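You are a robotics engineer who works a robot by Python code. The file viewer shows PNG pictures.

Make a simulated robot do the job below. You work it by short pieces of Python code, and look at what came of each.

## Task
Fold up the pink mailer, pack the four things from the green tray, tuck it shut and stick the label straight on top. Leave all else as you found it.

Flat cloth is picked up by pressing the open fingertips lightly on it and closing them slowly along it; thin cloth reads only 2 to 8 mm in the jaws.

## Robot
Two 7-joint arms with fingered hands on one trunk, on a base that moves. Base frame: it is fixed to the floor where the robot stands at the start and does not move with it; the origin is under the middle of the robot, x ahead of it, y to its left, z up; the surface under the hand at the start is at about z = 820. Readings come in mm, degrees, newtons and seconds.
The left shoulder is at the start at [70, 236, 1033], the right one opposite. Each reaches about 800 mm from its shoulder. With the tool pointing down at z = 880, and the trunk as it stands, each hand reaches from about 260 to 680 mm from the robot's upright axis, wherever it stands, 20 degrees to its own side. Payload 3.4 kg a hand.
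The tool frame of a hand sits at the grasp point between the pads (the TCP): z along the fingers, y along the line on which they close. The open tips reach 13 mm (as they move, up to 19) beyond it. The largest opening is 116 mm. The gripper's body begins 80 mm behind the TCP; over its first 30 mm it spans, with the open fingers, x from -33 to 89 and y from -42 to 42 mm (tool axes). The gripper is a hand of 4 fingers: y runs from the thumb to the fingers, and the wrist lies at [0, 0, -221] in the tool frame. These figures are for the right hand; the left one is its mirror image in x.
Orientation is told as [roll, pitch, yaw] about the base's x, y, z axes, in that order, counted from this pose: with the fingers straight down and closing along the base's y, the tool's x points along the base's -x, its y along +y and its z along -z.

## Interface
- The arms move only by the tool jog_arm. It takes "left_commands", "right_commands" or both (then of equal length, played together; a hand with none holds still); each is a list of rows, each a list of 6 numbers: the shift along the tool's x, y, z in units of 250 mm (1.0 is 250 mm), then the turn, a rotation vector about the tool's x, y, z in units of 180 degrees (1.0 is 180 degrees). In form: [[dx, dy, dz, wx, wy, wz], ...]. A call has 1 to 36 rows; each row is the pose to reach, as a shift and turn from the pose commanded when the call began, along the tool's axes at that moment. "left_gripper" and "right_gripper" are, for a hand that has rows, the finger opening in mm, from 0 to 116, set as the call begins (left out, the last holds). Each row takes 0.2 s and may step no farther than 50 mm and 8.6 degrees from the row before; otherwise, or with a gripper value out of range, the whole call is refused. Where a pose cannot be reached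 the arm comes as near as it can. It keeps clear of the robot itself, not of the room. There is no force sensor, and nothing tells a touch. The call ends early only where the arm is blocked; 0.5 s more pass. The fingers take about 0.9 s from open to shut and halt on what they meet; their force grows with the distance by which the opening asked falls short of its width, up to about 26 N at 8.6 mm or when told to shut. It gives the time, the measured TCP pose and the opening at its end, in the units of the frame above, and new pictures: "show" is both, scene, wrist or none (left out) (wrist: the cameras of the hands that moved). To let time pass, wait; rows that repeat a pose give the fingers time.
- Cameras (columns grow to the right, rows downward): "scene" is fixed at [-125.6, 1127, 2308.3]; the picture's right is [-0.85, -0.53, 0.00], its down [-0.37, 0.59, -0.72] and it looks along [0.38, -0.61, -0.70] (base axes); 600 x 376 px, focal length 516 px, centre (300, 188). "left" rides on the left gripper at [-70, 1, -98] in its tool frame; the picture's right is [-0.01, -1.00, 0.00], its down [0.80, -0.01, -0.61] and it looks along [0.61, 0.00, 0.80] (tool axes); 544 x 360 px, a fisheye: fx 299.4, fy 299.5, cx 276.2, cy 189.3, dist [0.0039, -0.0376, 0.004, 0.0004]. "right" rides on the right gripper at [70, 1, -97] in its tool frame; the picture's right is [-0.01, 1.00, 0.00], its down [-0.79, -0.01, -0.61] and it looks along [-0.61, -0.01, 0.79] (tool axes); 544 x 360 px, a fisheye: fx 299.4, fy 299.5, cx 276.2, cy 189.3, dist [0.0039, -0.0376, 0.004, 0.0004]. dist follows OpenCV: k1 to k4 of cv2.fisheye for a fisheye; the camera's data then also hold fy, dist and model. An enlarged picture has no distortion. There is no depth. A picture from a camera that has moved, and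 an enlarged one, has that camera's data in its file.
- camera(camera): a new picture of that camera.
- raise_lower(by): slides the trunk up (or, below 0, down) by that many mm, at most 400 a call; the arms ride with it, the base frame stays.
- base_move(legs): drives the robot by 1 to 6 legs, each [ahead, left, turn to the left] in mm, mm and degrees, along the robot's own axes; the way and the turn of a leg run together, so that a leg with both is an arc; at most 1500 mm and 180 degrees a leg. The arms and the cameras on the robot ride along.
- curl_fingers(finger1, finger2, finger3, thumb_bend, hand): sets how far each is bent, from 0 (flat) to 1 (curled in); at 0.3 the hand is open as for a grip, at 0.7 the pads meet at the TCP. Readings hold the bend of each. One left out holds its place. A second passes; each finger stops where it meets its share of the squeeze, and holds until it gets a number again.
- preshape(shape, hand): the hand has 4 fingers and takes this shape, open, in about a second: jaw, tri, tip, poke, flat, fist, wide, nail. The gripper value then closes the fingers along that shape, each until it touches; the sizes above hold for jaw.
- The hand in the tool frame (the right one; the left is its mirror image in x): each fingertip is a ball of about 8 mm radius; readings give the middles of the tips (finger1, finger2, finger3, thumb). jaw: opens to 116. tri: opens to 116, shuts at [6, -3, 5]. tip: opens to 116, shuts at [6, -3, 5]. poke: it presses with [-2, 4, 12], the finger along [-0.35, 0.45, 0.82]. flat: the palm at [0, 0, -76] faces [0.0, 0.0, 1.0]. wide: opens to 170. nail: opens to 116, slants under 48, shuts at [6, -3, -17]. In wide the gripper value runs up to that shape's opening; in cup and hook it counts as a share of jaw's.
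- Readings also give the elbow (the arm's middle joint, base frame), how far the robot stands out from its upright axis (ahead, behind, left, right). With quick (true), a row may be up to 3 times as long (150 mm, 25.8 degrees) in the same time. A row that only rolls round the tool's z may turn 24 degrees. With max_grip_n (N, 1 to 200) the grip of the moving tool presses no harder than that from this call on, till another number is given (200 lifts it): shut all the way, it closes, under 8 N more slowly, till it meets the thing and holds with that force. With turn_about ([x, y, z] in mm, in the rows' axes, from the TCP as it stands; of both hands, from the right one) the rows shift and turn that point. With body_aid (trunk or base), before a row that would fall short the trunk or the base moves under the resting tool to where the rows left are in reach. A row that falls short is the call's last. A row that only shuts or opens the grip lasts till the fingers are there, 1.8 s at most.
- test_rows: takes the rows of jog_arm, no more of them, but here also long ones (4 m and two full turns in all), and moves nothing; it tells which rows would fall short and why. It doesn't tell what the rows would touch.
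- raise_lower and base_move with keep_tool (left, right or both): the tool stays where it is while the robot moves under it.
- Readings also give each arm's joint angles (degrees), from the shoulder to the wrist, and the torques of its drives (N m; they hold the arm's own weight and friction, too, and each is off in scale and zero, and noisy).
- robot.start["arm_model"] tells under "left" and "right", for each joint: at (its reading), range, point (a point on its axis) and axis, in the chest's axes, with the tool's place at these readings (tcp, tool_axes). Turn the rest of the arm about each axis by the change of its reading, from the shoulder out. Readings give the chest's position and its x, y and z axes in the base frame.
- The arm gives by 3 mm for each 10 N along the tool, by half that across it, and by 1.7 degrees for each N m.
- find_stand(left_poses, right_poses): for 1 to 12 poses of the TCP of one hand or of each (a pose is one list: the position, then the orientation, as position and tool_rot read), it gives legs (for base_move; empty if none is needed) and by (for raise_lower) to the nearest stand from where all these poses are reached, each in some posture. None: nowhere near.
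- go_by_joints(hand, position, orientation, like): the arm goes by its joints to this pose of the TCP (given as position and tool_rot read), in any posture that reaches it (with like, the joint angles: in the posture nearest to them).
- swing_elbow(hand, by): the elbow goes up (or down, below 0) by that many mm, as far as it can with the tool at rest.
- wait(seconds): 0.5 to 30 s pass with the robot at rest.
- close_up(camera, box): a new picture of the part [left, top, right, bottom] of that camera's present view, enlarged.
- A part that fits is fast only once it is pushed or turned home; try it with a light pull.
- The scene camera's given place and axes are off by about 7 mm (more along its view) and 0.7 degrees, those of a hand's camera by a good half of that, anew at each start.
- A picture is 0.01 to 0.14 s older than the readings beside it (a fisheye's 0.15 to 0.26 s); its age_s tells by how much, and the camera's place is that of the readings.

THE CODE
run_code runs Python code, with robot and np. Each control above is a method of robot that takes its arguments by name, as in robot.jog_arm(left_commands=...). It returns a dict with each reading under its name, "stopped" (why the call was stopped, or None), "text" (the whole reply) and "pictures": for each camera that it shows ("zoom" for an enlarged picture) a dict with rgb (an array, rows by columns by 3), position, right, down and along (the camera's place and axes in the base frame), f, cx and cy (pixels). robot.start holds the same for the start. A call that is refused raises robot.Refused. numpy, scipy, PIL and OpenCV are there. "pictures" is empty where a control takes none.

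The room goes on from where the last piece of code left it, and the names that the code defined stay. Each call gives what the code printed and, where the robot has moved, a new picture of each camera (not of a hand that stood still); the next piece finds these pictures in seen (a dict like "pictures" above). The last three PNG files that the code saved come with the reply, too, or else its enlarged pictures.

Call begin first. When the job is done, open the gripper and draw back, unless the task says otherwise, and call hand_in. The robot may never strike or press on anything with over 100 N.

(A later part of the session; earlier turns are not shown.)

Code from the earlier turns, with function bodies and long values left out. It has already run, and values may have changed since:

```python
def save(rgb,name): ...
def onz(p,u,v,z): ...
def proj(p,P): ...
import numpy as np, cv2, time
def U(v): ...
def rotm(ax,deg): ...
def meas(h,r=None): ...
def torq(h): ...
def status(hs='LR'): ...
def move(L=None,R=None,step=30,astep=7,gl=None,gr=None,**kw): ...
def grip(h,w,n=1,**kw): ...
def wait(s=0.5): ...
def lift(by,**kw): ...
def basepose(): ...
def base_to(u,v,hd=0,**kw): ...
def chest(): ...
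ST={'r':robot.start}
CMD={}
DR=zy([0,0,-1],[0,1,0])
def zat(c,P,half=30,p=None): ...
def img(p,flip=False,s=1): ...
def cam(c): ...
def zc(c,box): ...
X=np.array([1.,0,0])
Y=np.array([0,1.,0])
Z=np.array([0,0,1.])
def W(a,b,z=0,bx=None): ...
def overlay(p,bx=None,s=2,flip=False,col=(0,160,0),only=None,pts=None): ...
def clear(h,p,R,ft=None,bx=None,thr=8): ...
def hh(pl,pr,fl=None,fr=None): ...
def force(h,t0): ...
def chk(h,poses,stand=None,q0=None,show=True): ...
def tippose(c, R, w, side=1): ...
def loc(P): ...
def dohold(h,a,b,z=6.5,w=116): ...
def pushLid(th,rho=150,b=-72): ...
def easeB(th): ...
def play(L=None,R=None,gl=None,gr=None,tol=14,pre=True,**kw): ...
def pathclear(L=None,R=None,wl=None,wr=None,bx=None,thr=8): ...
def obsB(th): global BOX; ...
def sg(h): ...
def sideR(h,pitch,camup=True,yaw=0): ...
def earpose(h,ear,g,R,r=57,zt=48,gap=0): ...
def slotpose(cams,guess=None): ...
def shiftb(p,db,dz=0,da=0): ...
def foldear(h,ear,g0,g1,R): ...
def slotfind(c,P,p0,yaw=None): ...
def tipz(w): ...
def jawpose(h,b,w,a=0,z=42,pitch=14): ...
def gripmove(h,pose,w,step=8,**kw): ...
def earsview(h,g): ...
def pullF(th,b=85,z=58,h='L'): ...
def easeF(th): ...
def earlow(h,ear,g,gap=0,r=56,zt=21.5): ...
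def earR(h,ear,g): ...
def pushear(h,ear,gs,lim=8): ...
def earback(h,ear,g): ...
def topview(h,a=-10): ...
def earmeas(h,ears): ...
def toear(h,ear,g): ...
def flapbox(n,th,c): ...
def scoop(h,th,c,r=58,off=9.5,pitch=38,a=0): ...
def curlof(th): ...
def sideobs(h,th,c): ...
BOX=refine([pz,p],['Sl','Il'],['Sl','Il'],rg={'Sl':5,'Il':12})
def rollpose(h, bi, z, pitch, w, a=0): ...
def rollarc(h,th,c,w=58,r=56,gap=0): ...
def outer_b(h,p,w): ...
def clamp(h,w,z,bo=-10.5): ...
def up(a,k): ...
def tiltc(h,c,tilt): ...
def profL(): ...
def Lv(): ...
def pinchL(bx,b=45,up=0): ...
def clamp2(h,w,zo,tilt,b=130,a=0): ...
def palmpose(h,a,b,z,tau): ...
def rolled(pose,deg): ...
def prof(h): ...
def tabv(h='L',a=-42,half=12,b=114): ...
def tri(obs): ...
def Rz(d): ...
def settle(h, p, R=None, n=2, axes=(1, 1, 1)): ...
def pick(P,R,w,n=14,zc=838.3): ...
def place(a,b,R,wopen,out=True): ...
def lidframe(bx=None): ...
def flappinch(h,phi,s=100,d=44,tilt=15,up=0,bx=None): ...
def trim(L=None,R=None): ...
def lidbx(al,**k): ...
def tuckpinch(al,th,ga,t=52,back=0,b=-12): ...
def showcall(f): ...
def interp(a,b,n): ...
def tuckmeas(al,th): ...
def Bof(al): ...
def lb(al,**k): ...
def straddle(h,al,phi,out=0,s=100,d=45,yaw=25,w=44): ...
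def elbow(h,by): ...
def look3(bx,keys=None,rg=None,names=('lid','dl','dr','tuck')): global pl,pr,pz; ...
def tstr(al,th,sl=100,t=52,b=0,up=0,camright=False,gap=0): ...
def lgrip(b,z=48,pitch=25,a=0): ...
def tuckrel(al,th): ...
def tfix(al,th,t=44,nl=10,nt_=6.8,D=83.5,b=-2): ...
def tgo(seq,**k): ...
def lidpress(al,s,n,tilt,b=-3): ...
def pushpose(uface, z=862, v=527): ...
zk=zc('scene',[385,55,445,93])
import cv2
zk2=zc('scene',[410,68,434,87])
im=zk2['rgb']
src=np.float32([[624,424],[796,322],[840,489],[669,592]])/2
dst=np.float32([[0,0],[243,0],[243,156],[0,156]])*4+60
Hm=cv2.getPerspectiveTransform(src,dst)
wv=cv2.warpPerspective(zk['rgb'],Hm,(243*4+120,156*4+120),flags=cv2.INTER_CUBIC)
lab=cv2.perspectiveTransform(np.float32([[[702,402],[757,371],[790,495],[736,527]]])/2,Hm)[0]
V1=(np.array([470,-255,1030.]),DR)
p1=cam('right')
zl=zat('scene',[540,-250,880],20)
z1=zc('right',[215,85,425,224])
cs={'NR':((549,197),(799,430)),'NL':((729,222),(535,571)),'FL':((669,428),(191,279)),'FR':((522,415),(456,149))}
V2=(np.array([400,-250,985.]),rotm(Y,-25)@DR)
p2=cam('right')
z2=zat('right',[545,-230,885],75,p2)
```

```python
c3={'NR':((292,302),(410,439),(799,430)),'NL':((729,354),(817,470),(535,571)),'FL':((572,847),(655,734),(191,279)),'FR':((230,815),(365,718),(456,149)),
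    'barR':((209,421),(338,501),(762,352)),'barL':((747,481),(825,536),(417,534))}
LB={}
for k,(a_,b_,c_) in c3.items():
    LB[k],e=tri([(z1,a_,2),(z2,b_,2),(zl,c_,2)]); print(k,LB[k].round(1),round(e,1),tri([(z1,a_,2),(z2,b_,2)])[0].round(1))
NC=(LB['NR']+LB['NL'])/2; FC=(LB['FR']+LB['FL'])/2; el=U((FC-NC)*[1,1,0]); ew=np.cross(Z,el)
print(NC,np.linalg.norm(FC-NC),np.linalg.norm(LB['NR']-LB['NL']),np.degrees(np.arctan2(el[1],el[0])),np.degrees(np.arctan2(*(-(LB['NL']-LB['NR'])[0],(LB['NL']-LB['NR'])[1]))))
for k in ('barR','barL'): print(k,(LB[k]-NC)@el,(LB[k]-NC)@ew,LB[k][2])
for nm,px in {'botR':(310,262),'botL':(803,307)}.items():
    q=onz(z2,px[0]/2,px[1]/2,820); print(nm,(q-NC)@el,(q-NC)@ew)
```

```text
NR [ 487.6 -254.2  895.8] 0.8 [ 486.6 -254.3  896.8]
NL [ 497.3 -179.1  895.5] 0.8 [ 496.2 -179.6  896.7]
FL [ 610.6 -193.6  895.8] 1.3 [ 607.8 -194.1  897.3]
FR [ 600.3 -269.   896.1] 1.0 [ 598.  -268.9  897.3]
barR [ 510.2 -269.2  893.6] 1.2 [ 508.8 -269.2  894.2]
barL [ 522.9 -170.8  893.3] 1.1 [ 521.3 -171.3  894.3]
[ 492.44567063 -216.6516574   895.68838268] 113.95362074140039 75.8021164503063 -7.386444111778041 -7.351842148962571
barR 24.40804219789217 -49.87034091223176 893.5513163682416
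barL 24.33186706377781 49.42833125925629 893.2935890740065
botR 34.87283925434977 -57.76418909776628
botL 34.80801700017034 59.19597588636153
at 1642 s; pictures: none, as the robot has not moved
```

```python
def hpose(c,yaw,pitch=0,cr=True):
    d=rotm(Z,yaw)@np.array([np.cos(np.radians(pitch)),0,-np.sin(np.radians(pitch))]); x=rotm(Z,yaw)@np.array([0,-1. if cr else 1.,0])
    Rm=np.stack([x,np.cross(d,x),d],1); return np.array(c,float)-d*5,Rm
YL=-7.37
for cr in (True,False):
    print('cam right',cr)
    H0=hpose(NC-el*50+Z*50,YL,0,cr)
    chk('R',interp(CMD['R'],H0,4)+[hpose(NC-el*40,YL,0,cr),hpose(NC+el*10,YL,0,cr),hpose(NC-el*20+Z*100,YL,0,cr)],stand=(-90,-20,0,1135))
    chk('R',[hpose(W(-47,-17,150),0,18,cr),hpose(W(-43,-17,115),0,18,cr),hpose(W(-100,-17,115),0,18,cr)],stand=(-40,560,0,1135),q0=[40,40,-20,120,0,40,0])
print(clear('R',*hpose(NC+el*10,YL),24,thr=30))
```

```text
cam right True
R [ 409. -240.  975.] e 0 0 q [ 94.  58. -93. 128.  53. -89. -35.] mar 16 d 304 wrist/chest [ 365. -176.   10.] elb [ 148. -473. 1146.]
R [ 419. -230.  965.] e 0 0 q [ 85.  52. -96. 132.  25. -97. -45.] mar 12 d 287 wrist/chest [ 334. -144.  -51.] elb [ 166. -457. 1115.]
R [ 428. -220.  956.] e 0 0 q [ 53.  51. -80. 131. -14. -95. -72.] mar 13 d 291 wrist/chest [ 314. -140. -121.] elb [ 137. -452. 1023.]
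R [ 438. -210.  946.] e 0 0 q [ 32.  51. -69. 126. -44. -76. -88.] mar 18 d 316 wrist/chest [ 308. -161. -189.] elb [  88. -455.  978.]
R [ 448. -211.  896.] e 0 0 q [ 20.  45. -60. 116. -53. -67. -85.] mar 28 d 354 wrist/chest [ 318. -162. -239.] elb [  62. -434.  941.]
R [ 497. -217.  896.] e 0 0 q [ 22.  40. -55. 107. -51. -60. -86.] mar 37 d 390 wrist/chest [ 368. -169. -239.] elb [  79. -416.  934.]
R [ 468. -213.  996.] e 0 0 q [  26.   46.  -51.  126.  -36.  -69. -101.] mar 18 d 313 wrist/chest [ 338. -165. -139.] elb [  85. -440.  959.]
R [450. 512. 972.] e 0 0 q [ 113.   15. -127.  129. -156.   92.  131.] mar 8 d 300 wrist/chest [280. -48. -95.] elb [ 283.  273. 1225.]
R [454. 512. 937.] e 0 0 q [ 109.   12. -131.  126. -160.   92.  134.] mar 4 d 315 wrist/chest [ 284.  -48. -130.] elb [ 291.  285. 1204.]
R [397. 512. 937.] e 0 0 q [ 112.    4. -133.  134. -154.  101.  144.] mar 10 d 279 wrist/chest [ 227.  -48. -130.] elb [ 289.  322. 1220.]
cam right False
R [ 409. -240.  975.] e 0 0 q [ 77.  74. -75. 132.  58. -65.  -8.] mar 12 d 289 wrist/chest [ 356. -253.    6.] elb [  79. -513. 1119.]
R [ 419. -230.  965.] e 0 0 q [ 58.  77. -70. 138.  24. -54.  30.] mar 6 d 261 wrist/chest [ 322. -249.  -58.] elb [  57. -518. 1096.]
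R [ 428. -220.  956.] e 0 0 q [ 36.  67. -64. 136. -16. -61.  66.] mar 8 d 269 wrist/chest [ 304. -217. -127.] elb [  64. -500. 1039.]
R [ 438. -210.  946.] e 0 0 q [ 14.  44. -50. 126. -49. -67.  83.] mar 18 d 316 wrist/chest [ 308. -161. -189.] elb [  47. -433.  935.]
R [ 448. -211.  896.] e 0 0 q [  6.  37. -44. 116. -58. -57.  87.] mar 28 d 355 wrist/chest [ 318. -162. -239.] elb [  22. -406.  908.]
R [ 497. -217.  896.] e 0 0 q [ 10.  31. -39. 107. -56. -49.  84.] mar 37 d 390 wrist/chest [ 368. -169. -239.] elb [  41. -381.  898.]
R [ 468. -213.  996.] e 0 0 q [  9.  31. -32. 126. -41. -58.  62.] mar 18 d 313 wrist/chest [ 338. -165. -139.] elb [  39. -385.  899.]
R [450. 512. 972.] e 0 0 q [  7.   5. -45. 129. -39. -76.  38.] mar 15 d 300 wrist/chest [280. -48. -95.] elb [ 82. 318. 865.]
R [454. 512. 937.] e 0 0 q [  7.  10. -47. 126. -40. -72.  46.] mar 18 d 315 wrist/chest [ 284.  -49. -130.] elb [ 80. 294. 866.]
R [397. 512. 937.] e 0 0 q [ -4.  11. -51. 134. -49. -73.  45.] mar 10 d 279 wrist/chest [ 227.  -48. -130.] elb [ 29. 294. 861.]
['table-wrist 21']
at 1642 s; pictures: none, as the robot has not moved
```

```python
base_to(-130,-20,0); print(basepose())
H0=hpose(NC-el*60+Z*60,YL); H1=hpose(NC-el*35,YL)
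move(R=(np.array([400,-240,985.]),CMD['R'][1]))
chk('R',interp(CMD['R'],H0,4)+[H1])
move(R=H0,gr=30); status('R')
move(R=H1,step=15); trim(R=H1); print(settle('R',H1[0],H1[1]))
status('R'); print(ST['r']['right_fingertips'])
pr=cam('right'); save(overlay(pr,only=[],pts=[LB[k] for k in LB]),'a.png')
save(img(zat('scene',NC-el*20,24),s=2),'b.png')
```

```text
(np.float64(-129.02300057741513), np.float64(-17.12761869030056), np.float64(-0.20000000000000107))
R [ 407. -232.  978.] e 0 0 q [ 95.  53. -92. 120.  54. -87. -38.] mar 24 d 339 wrist/chest [ 399. -169.   18.] elb [ 128. -456. 1146.]
R [ 414. -224.  970.] e 0 0 q [ 87.  49. -95. 125.  27. -93. -47.] mar 19 d 317 wrist/chest [ 367. -139.  -41.] elb [ 140. -444. 1117.]
R [ 421. -216.  963.] e 0 0 q [ 60.  49. -82. 126.  -9. -92. -71.] mar 18 d 313 wrist/chest [ 343. -137. -109.] elb [ 117. -443. 1035.]
R [ 428. -208.  956.] e 0 0 q [ 40.  51. -72. 122. -38. -75. -87.] mar 22 d 329 wrist/chest [ 336. -161. -175.] elb [  71. -450.  988.]
R [ 453. -212.  896.] e 0 0 q [ 29.  44. -64. 109. -48. -65. -83.] mar 35 d 382 wrist/chest [ 361. -165. -234.] elb [  55. -425.  948.]
R p [ 427.2 -207.8  954.2] err [-0.8  0.5 -1.5] aerr 0.4 z [ 0.99 -0.13 -0.  ] y [-0.   -0.01 -1.  ] w 29.2 q [  92.   45. -127.  123.  -20.  -91.  -60.]
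trim [('R', array([ 2. ,  1.1, -1. ]))]
[-0.63825519 -0.25154505  0.51161732]
R p [ 452.1 -211.8  896.2] err [ 1.4  0.8 -0.5] aerr 0.3 z [ 0.99 -0.13 -0.  ] y [-0.    0.01 -1.  ] w 29.2 q [  82.   41. -125.  111.  -25.  -87.  -55.]
[[19.0, 22.6, 4.9], [-19.4, 23.8, 4.4], [-19.2, -23.0, 5.1], [18.3, -23.0, 4.9]]
at 1653 s; pictures: scene, right, left, a.png, b.png
```

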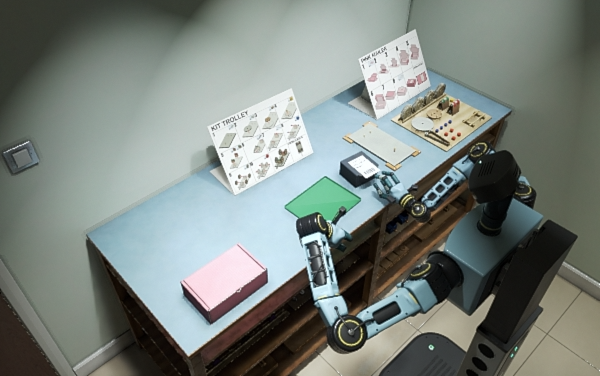

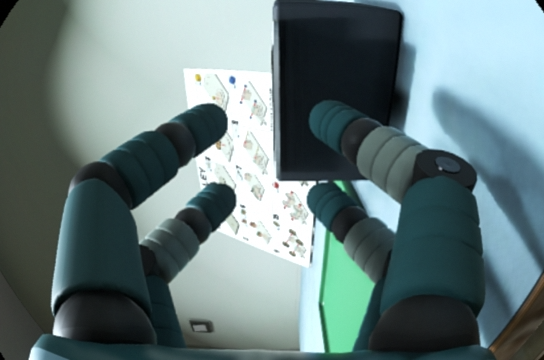

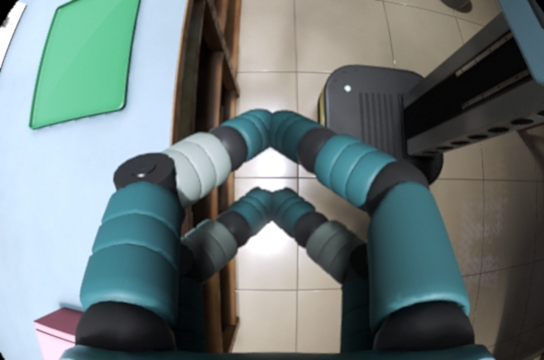

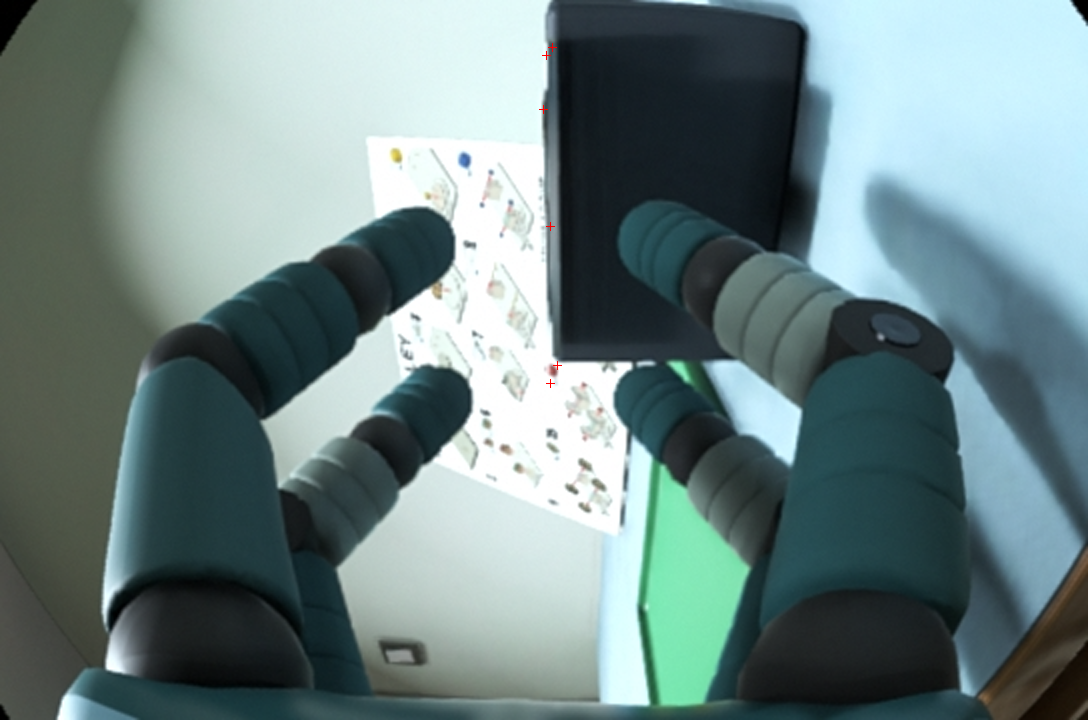

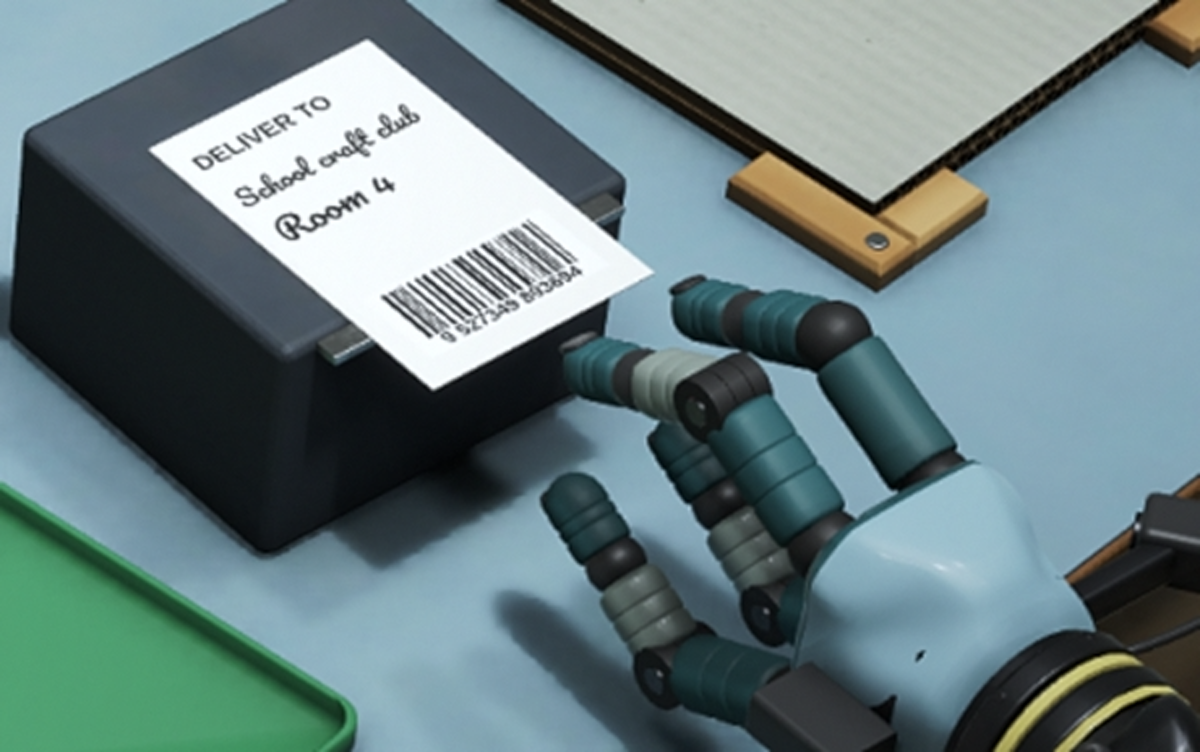

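```python
H2=hpose(NC+el*10.5-Z*0.3,YL)
off=meas('R')[0]-CMD['R'][0]
move(R=(H2[0]-el*8-off,H2[1]),step=6,gr=20); wait(0.5)
print((meas('R')[0]-(H2[0]-el*8)).round(1))
off=meas('R')[0]-CMD['R'][0]
move(R=(H2[0]-off,H2[1]),step=3); wait(0.5)
print((meas('R')[0]-H2[0]).round(1))
t0=torq('R')
grip('R',0,max_grip_n=15); wait(0.7)
status('R'); print(ST['r']['right_fingertips'],force('R',t0))
save(img(zat('scene',NC,20),s=2),'b.png')
```

```text
[ 2.1 -0.1 -0.1]
[ 0.9  0.7 -0.3]
R p [ 497.9 -217.3  895.9] err [ 3.4  0.8 -0.1] aerr 0.3 z [ 0.99 -0.13 -0.  ] y [-0.    0.01 -1.  ] w 0.2 q [  82.   39. -123.  101.  -24.  -79.  -54.]
[[19.6, 6.1, 3.9], [-18.9, 5.7, 4.4], [-19.4, -4.5, 5.4], [18.0, -5.4, 4.7]] [ 0.15801184  1.51040156 -3.01340453]
at 1659 s; pictures: scene, right, b.png
```

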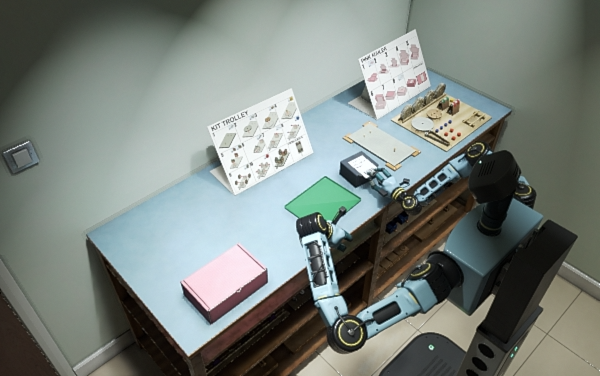

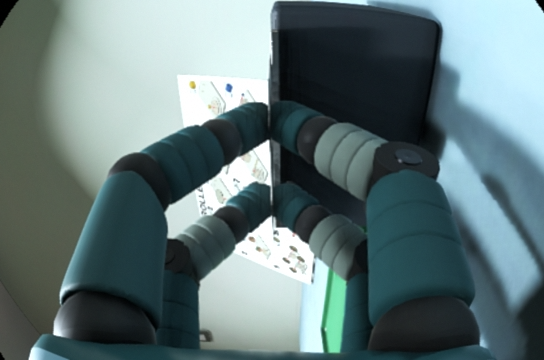

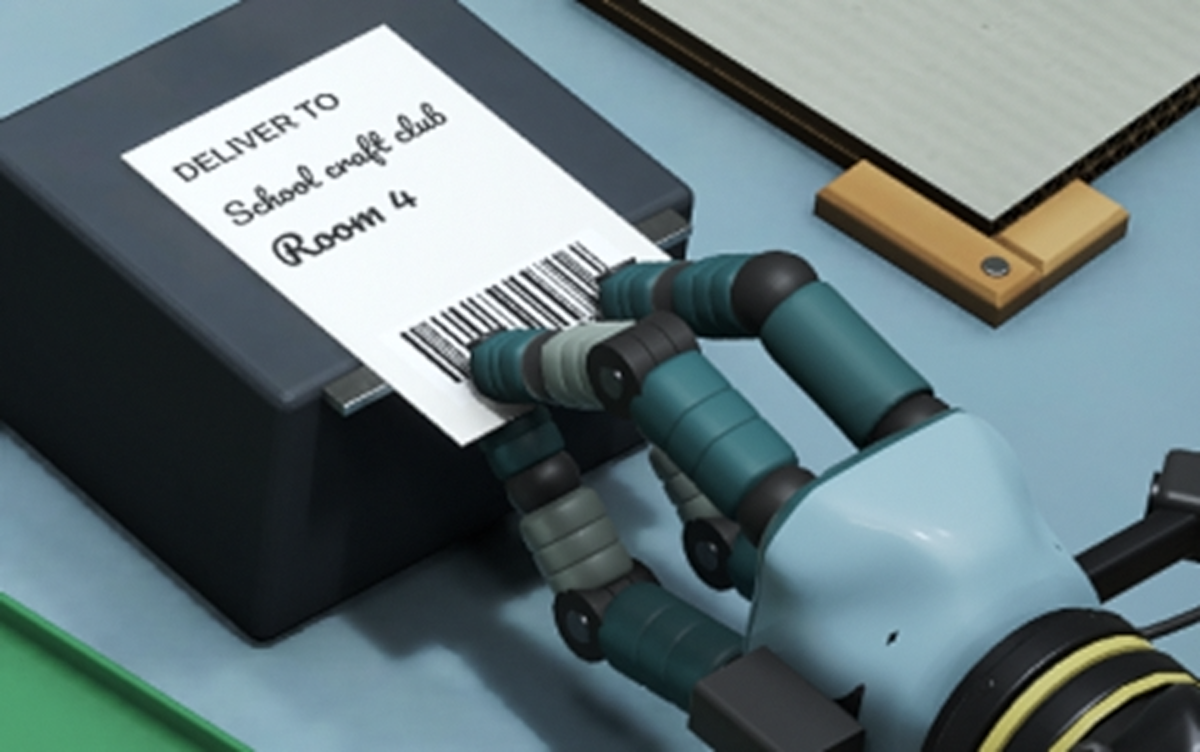

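```python
HP=(meas('R')[0].copy(),meas('R')[1].copy())
LT={k:HP[1].T@(LB[k]-HP[0]) for k in ('NR','NL','FL','FR')}; print({k:v.round(1) for k,v in LT.items()})
p_,R_=CMD['R']; t0=torq('R')
for d in (4,8,12):
    move(R=(p_-el*d+Z*d*0.25,R_),step=2); wait(0.5); print(d,(meas('R')[0]-HP[0]).round(1),force('R',t0).round(1))
def labpts():
    p,Rm=meas('R'); return [p+Rm@LT[k] for k in LT]
zs=zat('scene',NC,20); save(overlay(zs,only=[],pts=labpts()),'b.png')
```

```text
{'NR': array([38. , -0.1, -5.4]), 'NL': array([-37.8,   0.6,  -5.6]), 'FL': array([-38.2,   0.1, 108.7]), 'FR': array([ 37.9,  -0.5, 108.3])}
4 [ 0.4  0.4 -0.4] [-7.7 -0.8  2.8]
8 [-7.9  1.2  3.1] [ 0.1 -1.7  2.7]
12 [-12.2   1.    2.8] [-0.2 -1.   2.8]
at 1663 s; pictures: scene, right, b.png
```

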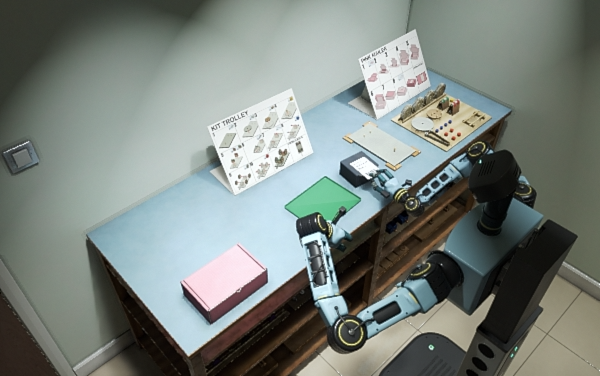

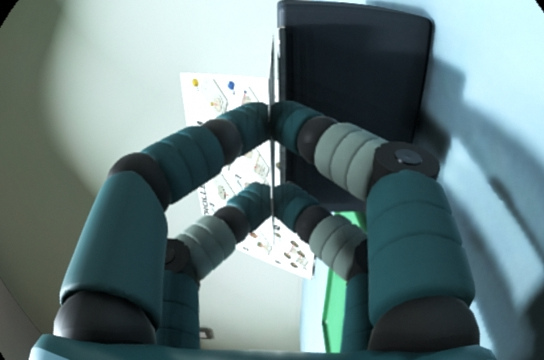

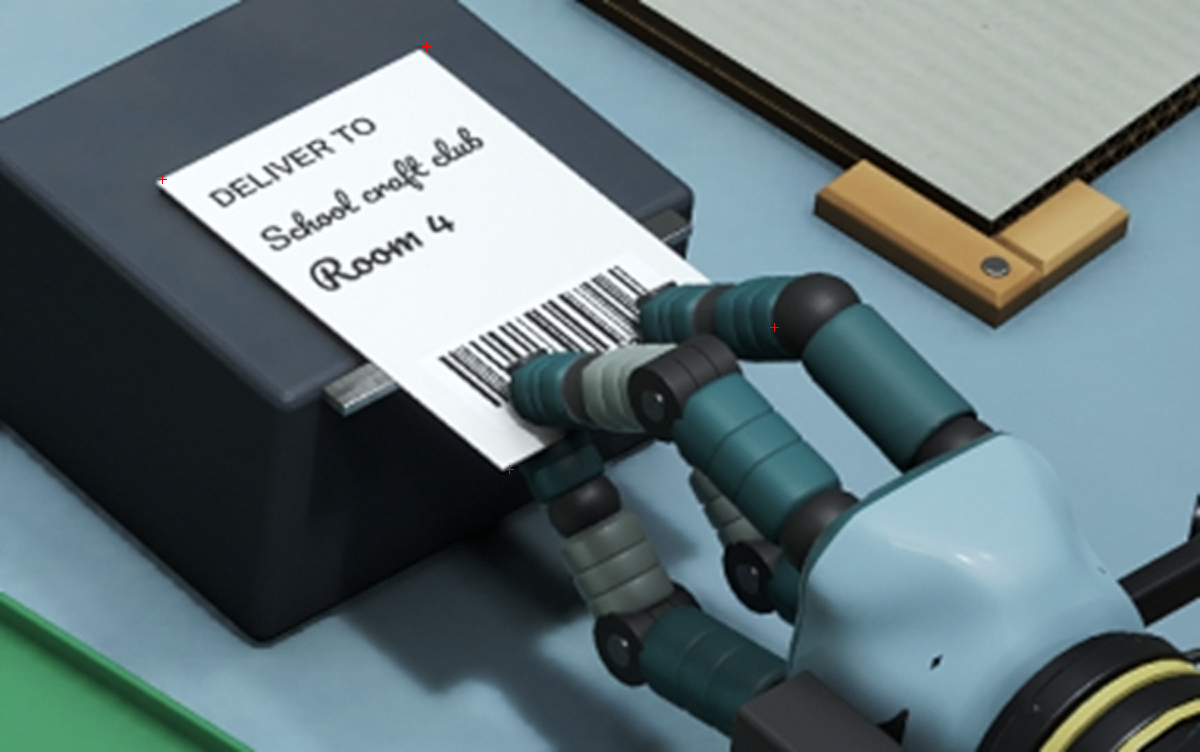

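```python
p_,R_=CMD['R']
move(R=[(p_-el*5+Z*20,R_),(p_-el*10+Z*110,R_)],step=10); wait(1.0); status()
pr=cam('right'); save(overlay(pr,only=[],pts=labpts()),'a.png')
zs=zat('scene',np.mean(labpts(),0),24); save(overlay(zs,only=[],pts=labpts()),'b.png')
print(ST['r']['right_fingertips'])
```

```text
L p [ 254.5  230.2 1061.1] err [ 2.  -0.2  0.2] aerr 0.1 z [-0.01 -0.64 -0.77] y [ 1.   -0.01  0.  ] w 0.0 q [ 44.  80. -20. 114. 127. -92.  38.]
R p [ 477.6 -214.2 1009. ] err [4.9 1.1 0. ] aerr 0.3 z [ 0.99 -0.13 -0.  ] y [-0.  0. -1.] w 0.2 q [  97.   48. -120.  120.  -13.  -80.  -66.]
[[19.6, 6.1, 3.9], [-18.9, 5.7, 4.4], [-19.4, -4.5, 5.4], [18.0, -5.4, 4.7]]
at 1667 s; pictures: scene, right, a.png, b.png
```

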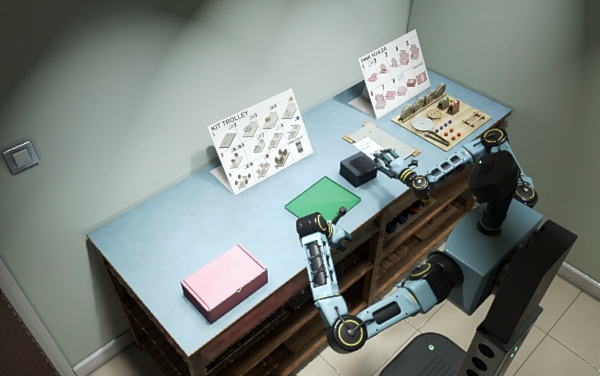

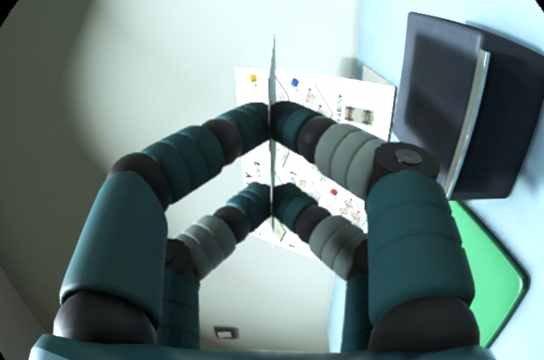

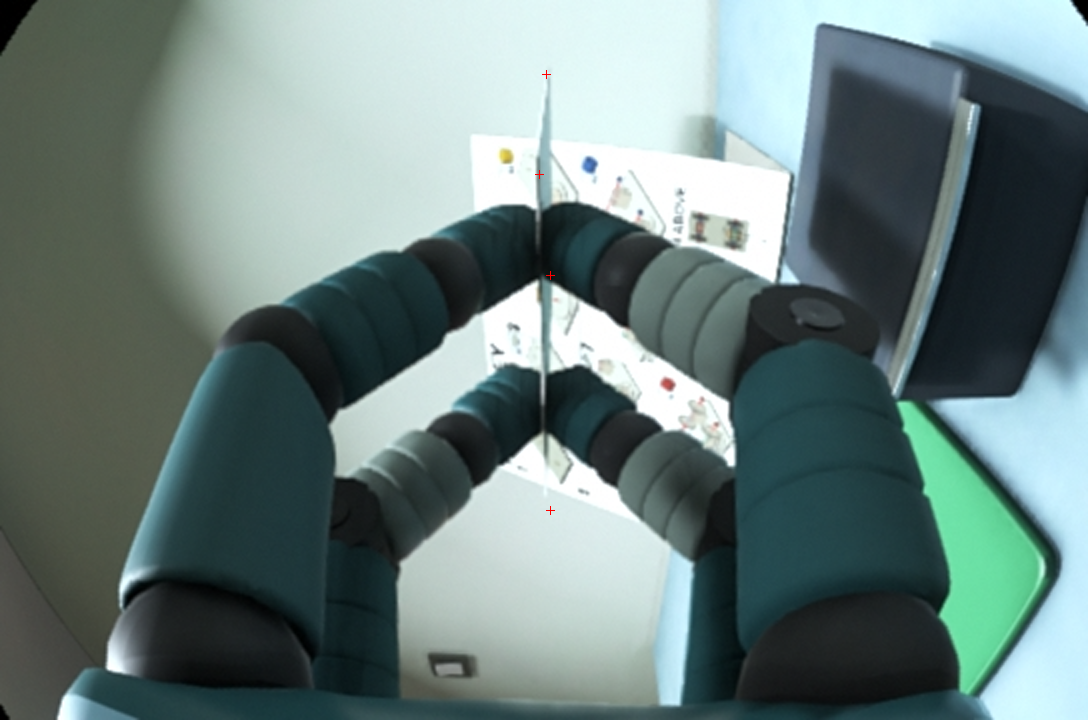

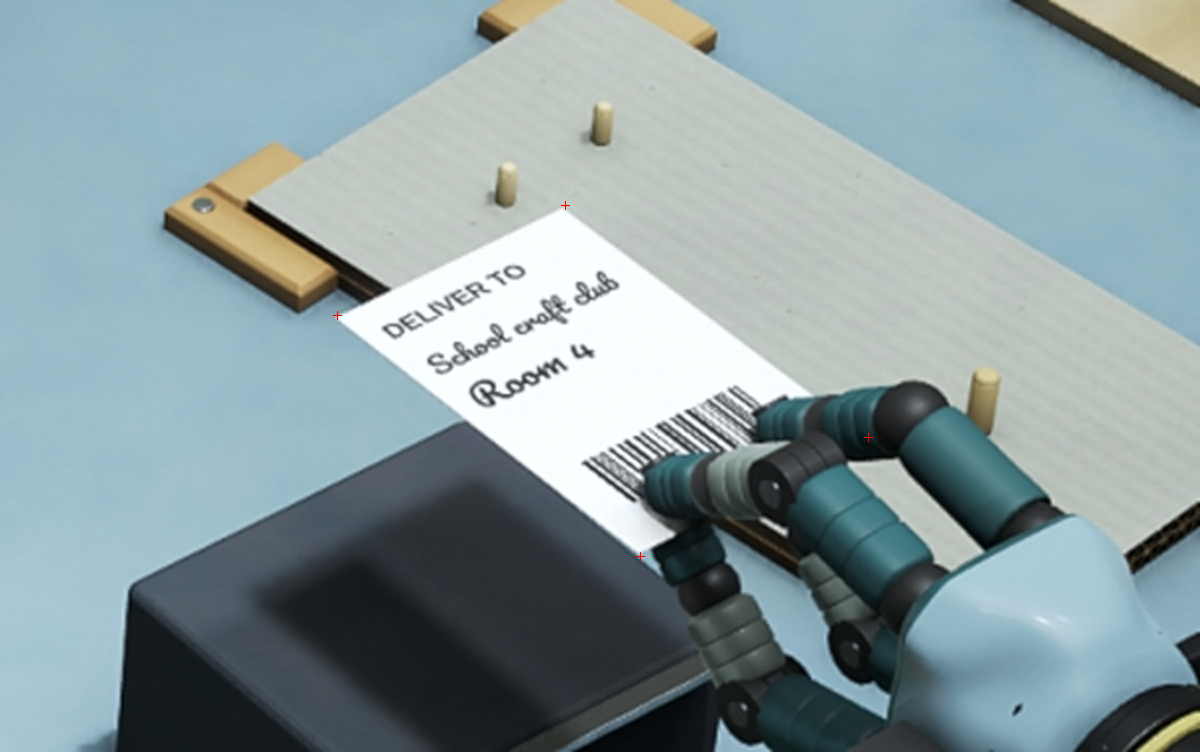

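```python
BOX.update(lid=90.3)
BT=-17
def labpose(g,dz=0,af=57,b=BT,zl=83.2,LF=108.5):
    d=rotm(Z,BOX['yaw'])@np.array([np.cos(np.radians(g)),0,-np.sin(np.radians(g))])
    return hpose(W(af,b,zl+dz)-d*(LF-5),BOX['yaw'],g)
for g in (16,18,20,22,25):
    P_=labpose(g); print(g,loc(P_[0]).round(1),clear('R',P_[0],P_[1],0,thr=20),clear('R',P_[0],P_[1],8,thr=20))
def lpin(a,z,b=BT,tilt=8,camleft=True,w=0):
    # near finger pair of the left hand at (a,b,z)
    Ry=rotm(Z,BOX['yaw']); zz=Ry@np.array([np.sin(np.radians(tilt)),0,-np.cos(np.radians(tilt))]); x=Ry@np.array([0,-1. if camleft else 1.,0])
    Rm=np.stack([x,np.cross(zz,x),zz],1); side=-1 if (Rm[:,1]@(Ry@X))>0 else 1
    return tippose(W(a,b,z),Rm,w,side)
for stand in [(-20,520,0,1200),(-20,540,0,1160),(0,540,0,1200)]:
    print(stand)
    chk('R',[labpose(20,70),labpose(20),(labpose(20)[0]-X*45,labpose(20)[1])],stand=stand)
    for cl in (True,False): chk('L',[lpin(45,200,camleft=cl),lpin(45,95,camleft=cl)],stand=stand)
print(hh(lpin(45,95),labpose(20),0,0))
```

```text
16 [-47.3 -17.  113.1] ['F-dist0 -0', 'lid-dist0 2', 'tuck-dist1 2'] ['F-dist0 -2', 'lid-dist0 0', 'tuck-dist1 0']
18 [-46.2 -17.  116.7] ['F-dist0 4', 'lid-dist0 6', 'tuck-dist1 6'] ['F-dist0 2', 'lid-dist0 4', 'tuck-dist1 4']
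20 [-45.  -17.  120.3] ['F-dist0 9', 'lid-dist0 10', 'tuck-dist0 10'] ['F-dist0 6', 'lid-dist1 8', 'tuck-dist0 8']
22 [-43.6 -17.  123.8] ['F-dist0 13', 'lid-dist0 15', 'tuck-dist0 15'] ['F-dist0 11', 'lid-dist0 12', 'tuck-dist0 12']
25 [-41.3 -17.  129.1] ['F-dist0 20'] ['F-dist0 18', 'lid-dist1 19', 'tuck-dist1 19']
(-20, 520, 0, 1200)
R [ 457.  512. 1010.] e 0 0 q [  66.   21.  -94.  123.   -6. -103.  -87.] mar 12 d 327 wrist/chest [ 269.   -7. -114.] elb [ 290.  211. 1090.]
R [457. 512. 940.] e 0 0 q [  32.   20.  -77.  116.  -33.  -88. -103.] mar 27 d 357 wrist/chest [ 269.   -7. -184.] elb [195. 216. 977.]
R [412. 512. 940.] e 0 0 q [  10.   15.  -66.  121.  -48.  -82. -115.] mar 23 d 334 wrist/chest [ 224.   -7. -184.] elb [107. 235. 936.]
L [ 554.  511. 1026.] e 100 20 q [  57.  -20.    4.   65.  -11. -112.  169.] mar 3 d 517 wrist/chest [568. 107.  24.] elb [ 279.  663. 1084.]
L [554. 511. 921.] e 88 19 q [  42.  -20.    2.   72.  -10. -104.  169.] mar 3 d 502 wrist/chest [548. 108. -73.] elb [ 241.  662. 1029.]
L [ 554.  511. 1026.] e 0 0 q [ 95.   3. -89.  56.  87. -89.  53.] mar 26 d 536 wrist/chest [543.  -9.  45.] elb [ 321.  738. 1224.]
L [554. 511. 921.] e 0 0 q [ 82.   2. -88.  55.  76. -82.  53.] mar 25 d 538 wrist/chest [543.  -9. -60.] elb [ 319.  737. 1162.]
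(-20, 540, 0, 1160)
R [ 457.  512. 1010.] e 0 0 q [  86.   24. -102.  129.   11. -103.  -76.] mar 12 d 301 wrist/chest [269. -27. -74.] elb [ 308.  218. 1135.]
R [457. 512. 940.] e 0 0 q [ 50.  26. -86. 123. -18. -97. -95.] mar 18 d 325 wrist/chest [ 269.  -27. -144.] elb [247. 209. 996.]
R [412. 512. 940.] e 0 0 q [  16.   19.  -67.  130.  -42.  -89. -118.] mar 14 d 299 wrist/chest [ 224.  -27. -144.] elb [134. 237. 907.]
L [ 554.  511. 1026.] e 113 22 q [  70.  -20.    8.   51.  -10. -112.  169.] mar 3 d 546 wrist/chest [592. 100.  69.] elb [ 300.  685. 1099.]
L [554. 511. 921.] e 101 21 q [  46.  -20.    0.   72.   -9. -109.  169.] mar 3 d 502 wrist/chest [550. 100. -35.] elb [ 253.  681. 1004.]
L [ 554.  511. 1026.] e 0 0 q [ 99.  -3. -88.  48.  90. -92.  51.] mar 20 d 550 wrist/chest [543. -29.  85.] elb [ 315.  730. 1205.]
L [554. 511. 921.] e 0 0 q [ 87.  -2. -89.  52.  80. -84.  53.] mar 21 d 544 wrist/chest [543. -29. -20.] elb [ 320.  738. 1147.]
(0, 540, 0, 1200)
R [ 457.  512. 1010.] e 0 0 q [  61.   25.  -93.  129.  -10. -105.  -90.] mar 10 d 300 wrist/chest [ 249.  -27. -114.] elb [ 295.  212. 1074.]
R [457. 512. 940.] e 0 0 q [  25.   23.  -73.  121.  -37.  -87. -106.] mar 23 d 333 wrist/chest [ 249.  -27. -184.] elb [186. 219. 966.]
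R [412. 512. 940.] e 0 0 q [   4.   19.  -65.  127.  -52.  -80. -116.] mar 17 d 311 wrist/chest [ 204.  -27. -184.] elb [100. 238. 934.]
L [ 554.  511. 1026.] e 111 22 q [  51.  -20.   -0.   72.   -9. -112.  169.] mar 3 d 501 wrist/chest [549.  97.  12.] elb [ 287.  681. 1063.]
L [554. 511. 921.] e 98 21 q [  37.  -20.   -2.   78.   -9. -106.  169.] mar 3 d 484 wrist/chest [525.  99. -76.] elb [ 245.  680. 1012.]
L [ 554.  511. 1026.] e 0 0 q [ 95.   2. -90.  60.  88. -89.  58.] mar 25 d 528 wrist/chest [523. -29.  45.] elb [ 340.  754. 1227.]
L [554. 511. 921.] e 0 0 q [ 82.   1. -90.  59.  76. -82.  58.] mar 24 d 530 wrist/chest [523. -29. -60.] elb [ 339.  753. 1164.]
(31, 'dist0', 'tip2')
at 1667 s; pictures: none, as the robot has not moved
```

```python
lift(1200-chest()[0][2])
move(R=(CMD['R'][0]-X*25,CMD['R'][1]))
base_to(-20,520,0); print(basepose(),chest()[0]); status()
P0=labpose(19,60); L0=lpin(30,270,b=40,camleft=False)
chk('R',interp(CMD['R'],P0,3)); chk('L',interp(CMD['L'],L0,3))
print([hh(a_,b_,0,0) for a_,b_ in zip(interp(CMD['L'],L0,3),interp(CMD['R'],P0,3))])
```

```text
(np.float64(-18.544156591586532), np.float64(516.4035285087687), np.float64(-0.20000000000000107)) [ -17.40398169  516.40243166 1204.4       ]
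L p [ 363.9  761.9 1138.2] err [0. 0. 0.] aerr 0.0 z [-0.01 -0.64 -0.77] y [ 1.   -0.01  0.  ] w 0.0 q [ 42.  80. -19. 114. 127. -92.  38.]
R p [ 560.9  316.1 1086.8] err [0. 0. 0.] aerr 0.0 z [ 0.99 -0.13 -0.  ] y [-0.  0. -1.] w 0.2 q [  96.   50. -120.  125.  -14.  -84.  -67.]
R [ 526.  381. 1057.] e 0 0 q [ 56.  44. -82. 127. -22. -85. -92.] mar 17 d 311 wrist/chest [ 325. -114. -122.] elb [ 229.  106. 1088.]
R [ 491.  446. 1028.] e 0 0 q [  37.   29.  -69.  126.  -29.  -88. -108.] mar 18 d 315 wrist/chest [ 294.  -58. -127.] elb [ 207.  168. 1008.]
R [456. 512. 999.] e 0 0 q [  24.   14.  -66.  121.  -37.  -88. -118.] mar 23 d 335 wrist/chest [ 265.   -2. -133.] elb [172. 238. 962.]
L [ 422.  697. 1124.] e 0 0 q [ 87.  63. -65. 109. 112. -90.  49.] mar 25 d 383 wrist/chest [429. 283. 119.] elb [ 200.  982. 1209.]
L [ 481.  633. 1110.] e 0 0 q [103.  42. -85.  95. 104. -88.  55.] mar 27 d 432 wrist/chest [477. 170. 121.] elb [ 269.  911. 1256.]
L [ 540.  568. 1096.] e 0 0 q [106.  16. -93.  71.  97. -91.  54.] mar 24 d 504 wrist/chest [525.  55. 112.] elb [ 313.  798. 1277.]
[(238, 'tip3', 'wrist'), (133, 'tip3', 'prox2'), (82, 'dist3', 'dist2')]
at 1673 s; pictures: scene, right, left
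```

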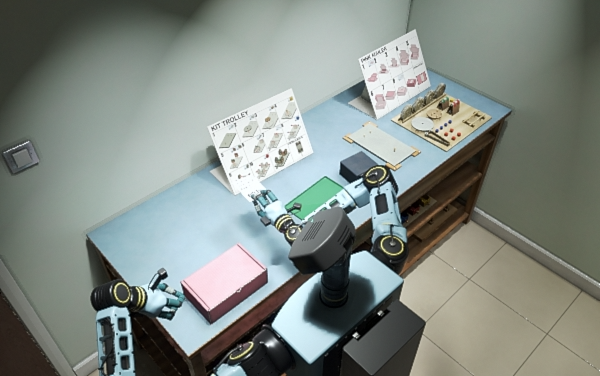

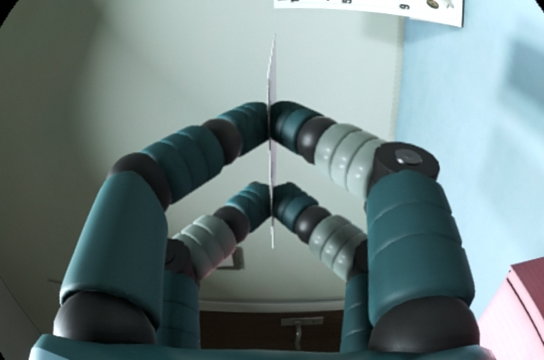

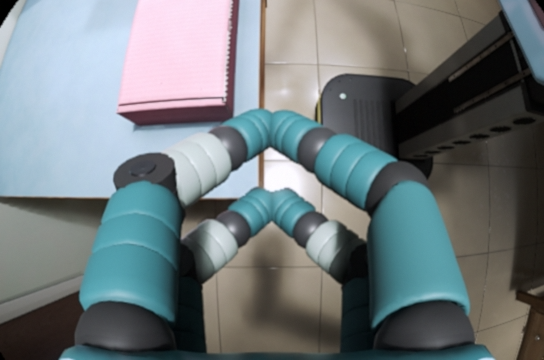

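```python
P1=labpose(19,25); LV=lgrip(-5,265,50,20)
print(hh(LV,P1,116,0)); chk('L',[LV])
move(R=[labpose(19,70),P1],step=20)
trim(R=P1); print(settle('R',P1[0],P1[1]))
move(L=LV,gl=116); wait(0.5); status()
pl=cam('left'); zL=zat('left',W(0,-10,90),125,pl); zs=zat('scene',W(0,-10,95),42)
save(overlay(zL,only=['lid','Ml','Mr','F'],pts=labpts()),'a.png'); save(overlay(zs,only=['lid','Ml','Mr','F'],pts=labpts()),'b.png')
```

```text
(45, 'tip2', 'dist2')
L [ 522.  523. 1085.] e 0 0 q [ 77.  28. -61.  79. 101. -80.  48.] mar 35 d 482 wrist/chest [539. 152.  52.] elb [ 303.  854. 1160.]
trim [('R', array([-1. , -0.9, -0.7]))]
[-1.02980387 -0.57896122 -0.52414476]
L p [ 523.   525.4 1085. ] err [1.1 2.4 0. ] aerr 0.1 z [-0.01 -0.64 -0.77] y [ 1.   -0.01  0.  ] w 116.1 q [ 69.  23. -48.  80.  90. -88.  49.]
R p [455.2 510.  963.8] err [-3.  -1.4 -0.4] aerr 0.2 z [ 0.94 -0.01 -0.33] y [-0.33  0.   -0.94] w 0.2 q [  78.   14. -114.  118.    1. -102.  -67.]
at 1684 s; pictures: scene, right, left, a.png, b.png
```

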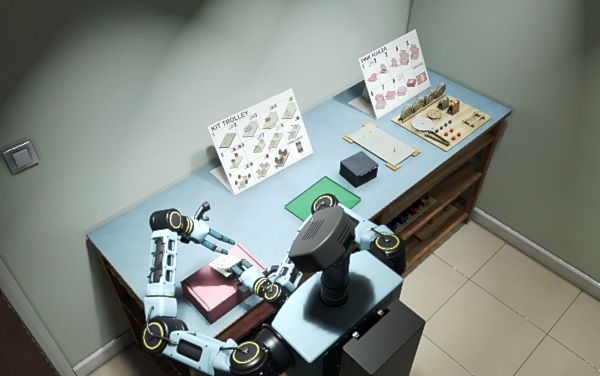

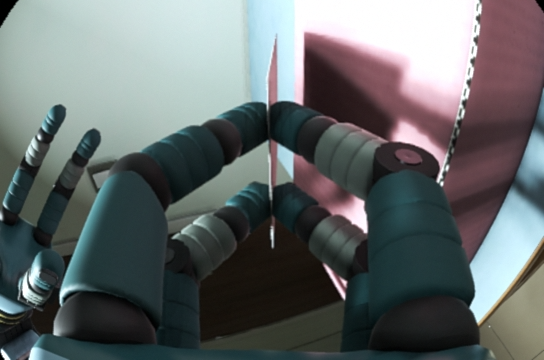

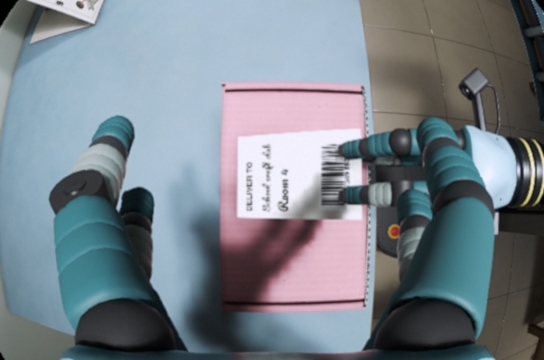

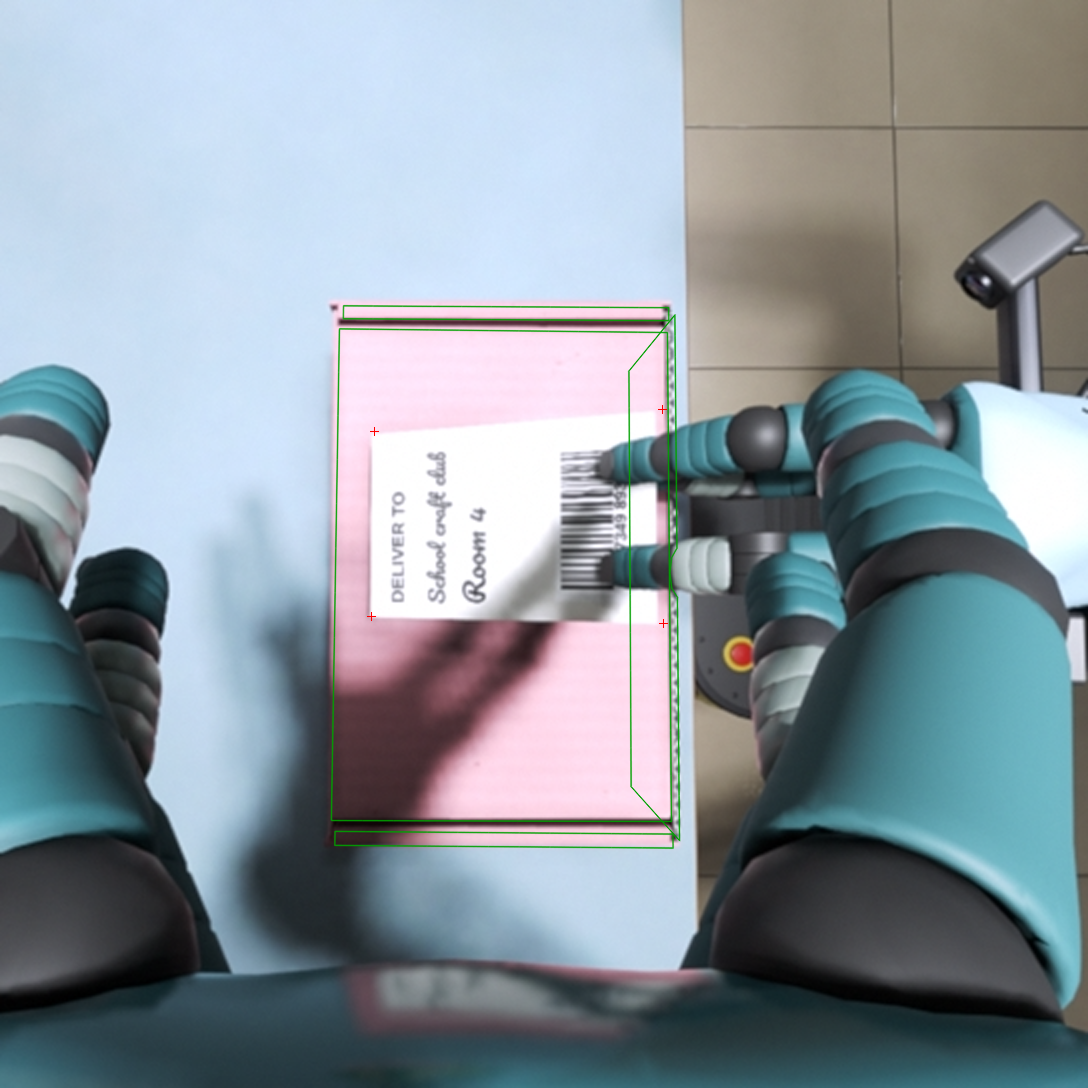

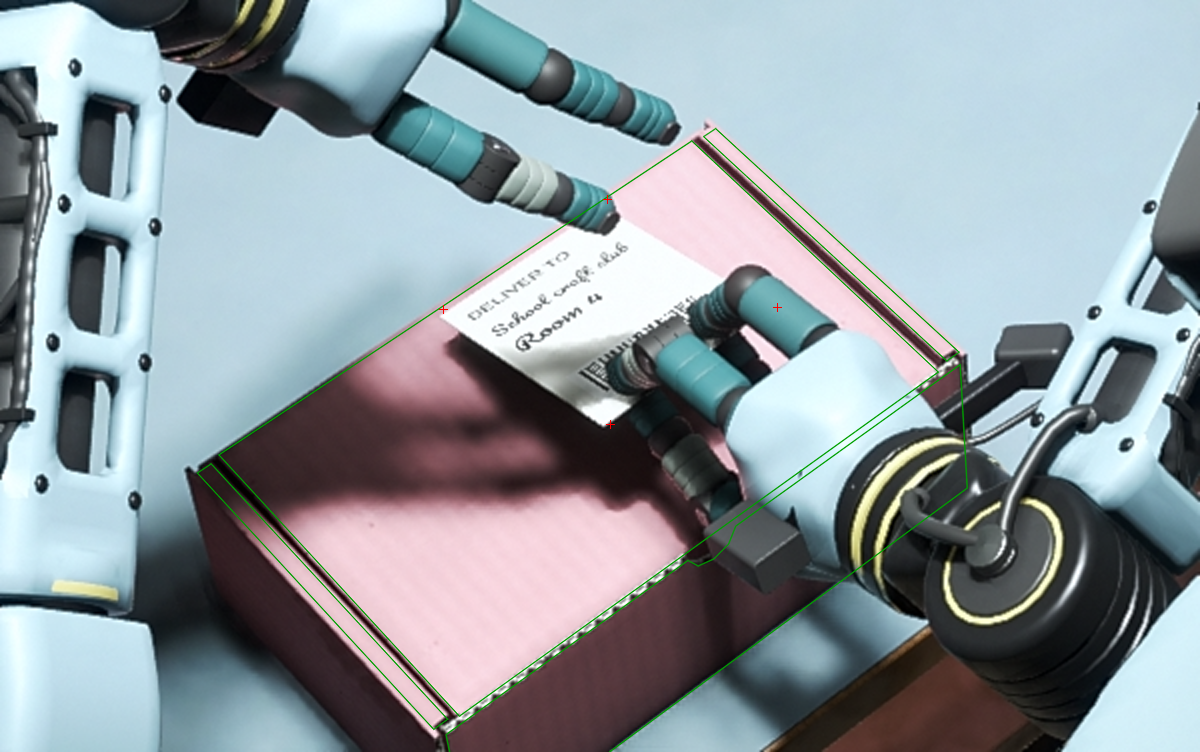

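```python
from scipy.ndimage import map_coordinates, gaussian_filter
def edgefit(p,A,Bp,nrm,rng=5,mode='grad',ch=1,sign=1,n=25):
    # find an edge near the 3D segment A-Bp, searching along nrm; returns offsets at both ends
    g=gaussian_filter(p['rgb'][...,ch].astype(float),0.7); ts=np.linspace(0,1,n); ds=np.arange(-rng,rng+.01,0.1); out=[]
    for t in ts:
        P_=A+(Bp-A)*t; uv=np.array([proj(p,P_+nrm*d) for d in ds]); v=map_coordinates(g,[uv[:,1],uv[:,0]],order=3)
        s=np.gradient(v)*sign if mode=='grad' else -v
        out.append(ds[np.argmax(s)])
    out=np.array(out); k=np.ones(n,bool)
    for i in range(4):
        c=np.polyfit(ts[k],out[k],1); r=out-np.polyval(c,ts); k=np.abs(r)<max(0.25,2*np.median(np.abs(r)))
    L_=np.linalg.norm(Bp-A); return round(c[1],2),round(c[0]+c[1],2),round(np.degrees(c[0]/L_),2),int(k.sum())
ea=rotm(Z,BOX['yaw'])@X; eb=rotm(Z,BOX['yaw'])@Y
def lidedges(p):
    print(' gapR',edgefit(p,W(-60,-112,82),W(65,-112,83),eb,mode='dark'))
    print(' gapL',edgefit(p,W(-60,112,82),W(20,112,83),eb,mode='dark'))
    print(' back',edgefit(p,W(78,-100,83),W(78,40,83),ea,ch=2,sign=1),edgefit(p,W(78,-100,83),W(78,40,83),ea,ch=0,sign=-1))
    print(' front',edgefit(p,W(-77,40,80),W(-77,105,80),ea,ch=0,sign=1))
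lidedges(zL)
q=dict(zip(LT,labpts()))
def labedges(p,q):
    e1=U(q['FL']-q['NL']); e2=U(q['FL']-q['FR'])
    print(' far',edgefit(p,q['FR']+e2*4,q['FL']-e2*4,e1,sign=-1))
    print(' near',edgefit(p,q['NR']+e2*3,q['NL']-e2*3,e1,sign=1))
    print(' right',edgefit(p,q['NR']+e1*5,q['FR']-e1*4,e2,sign=1))
    print(' left',edgefit(p,q['NL']+e1*5,q['FL']-e1*4,e2,sign=-1))
labedges(zL,q)
print({k:loc(v).round(1) for k,v in q.items()})
```

```text
gapR (np.float64(-1.59), np.float64(-0.92), np.float64(0.31), 25)
 gapL (np.float64(-2.17), np.float64(-1.71), np.float64(0.33), 25)
 back (np.float64(1.96), np.float64(1.54), np.float64(-0.17), 17) (np.float64(0.06), np.float64(-0.8), np.float64(-0.35), 25)
 front (np.float64(3.64), np.float64(3.0), np.float64(-0.57), 22)
 far (np.float64(1.0), np.float64(0.38), np.float64(-0.52), 25)
 near (np.float64(2.4), np.float64(1.6), np.float64(-0.66), 22)
 right (np.float64(0.15), np.float64(1.19), np.float64(0.57), 25)
 left (np.float64(0.48), np.float64(0.4), np.float64(-0.04), 21)
{'NR': array([-51.8, -56.5, 145.7]), 'NL': array([-52. ,  19.3, 145.1]), 'FL': array([ 56.2,  19.3, 108.1]), 'FR': array([ 55.7, -56.8, 108.9])}
at 1684 s; pictures: none, as the robot has not moved
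```

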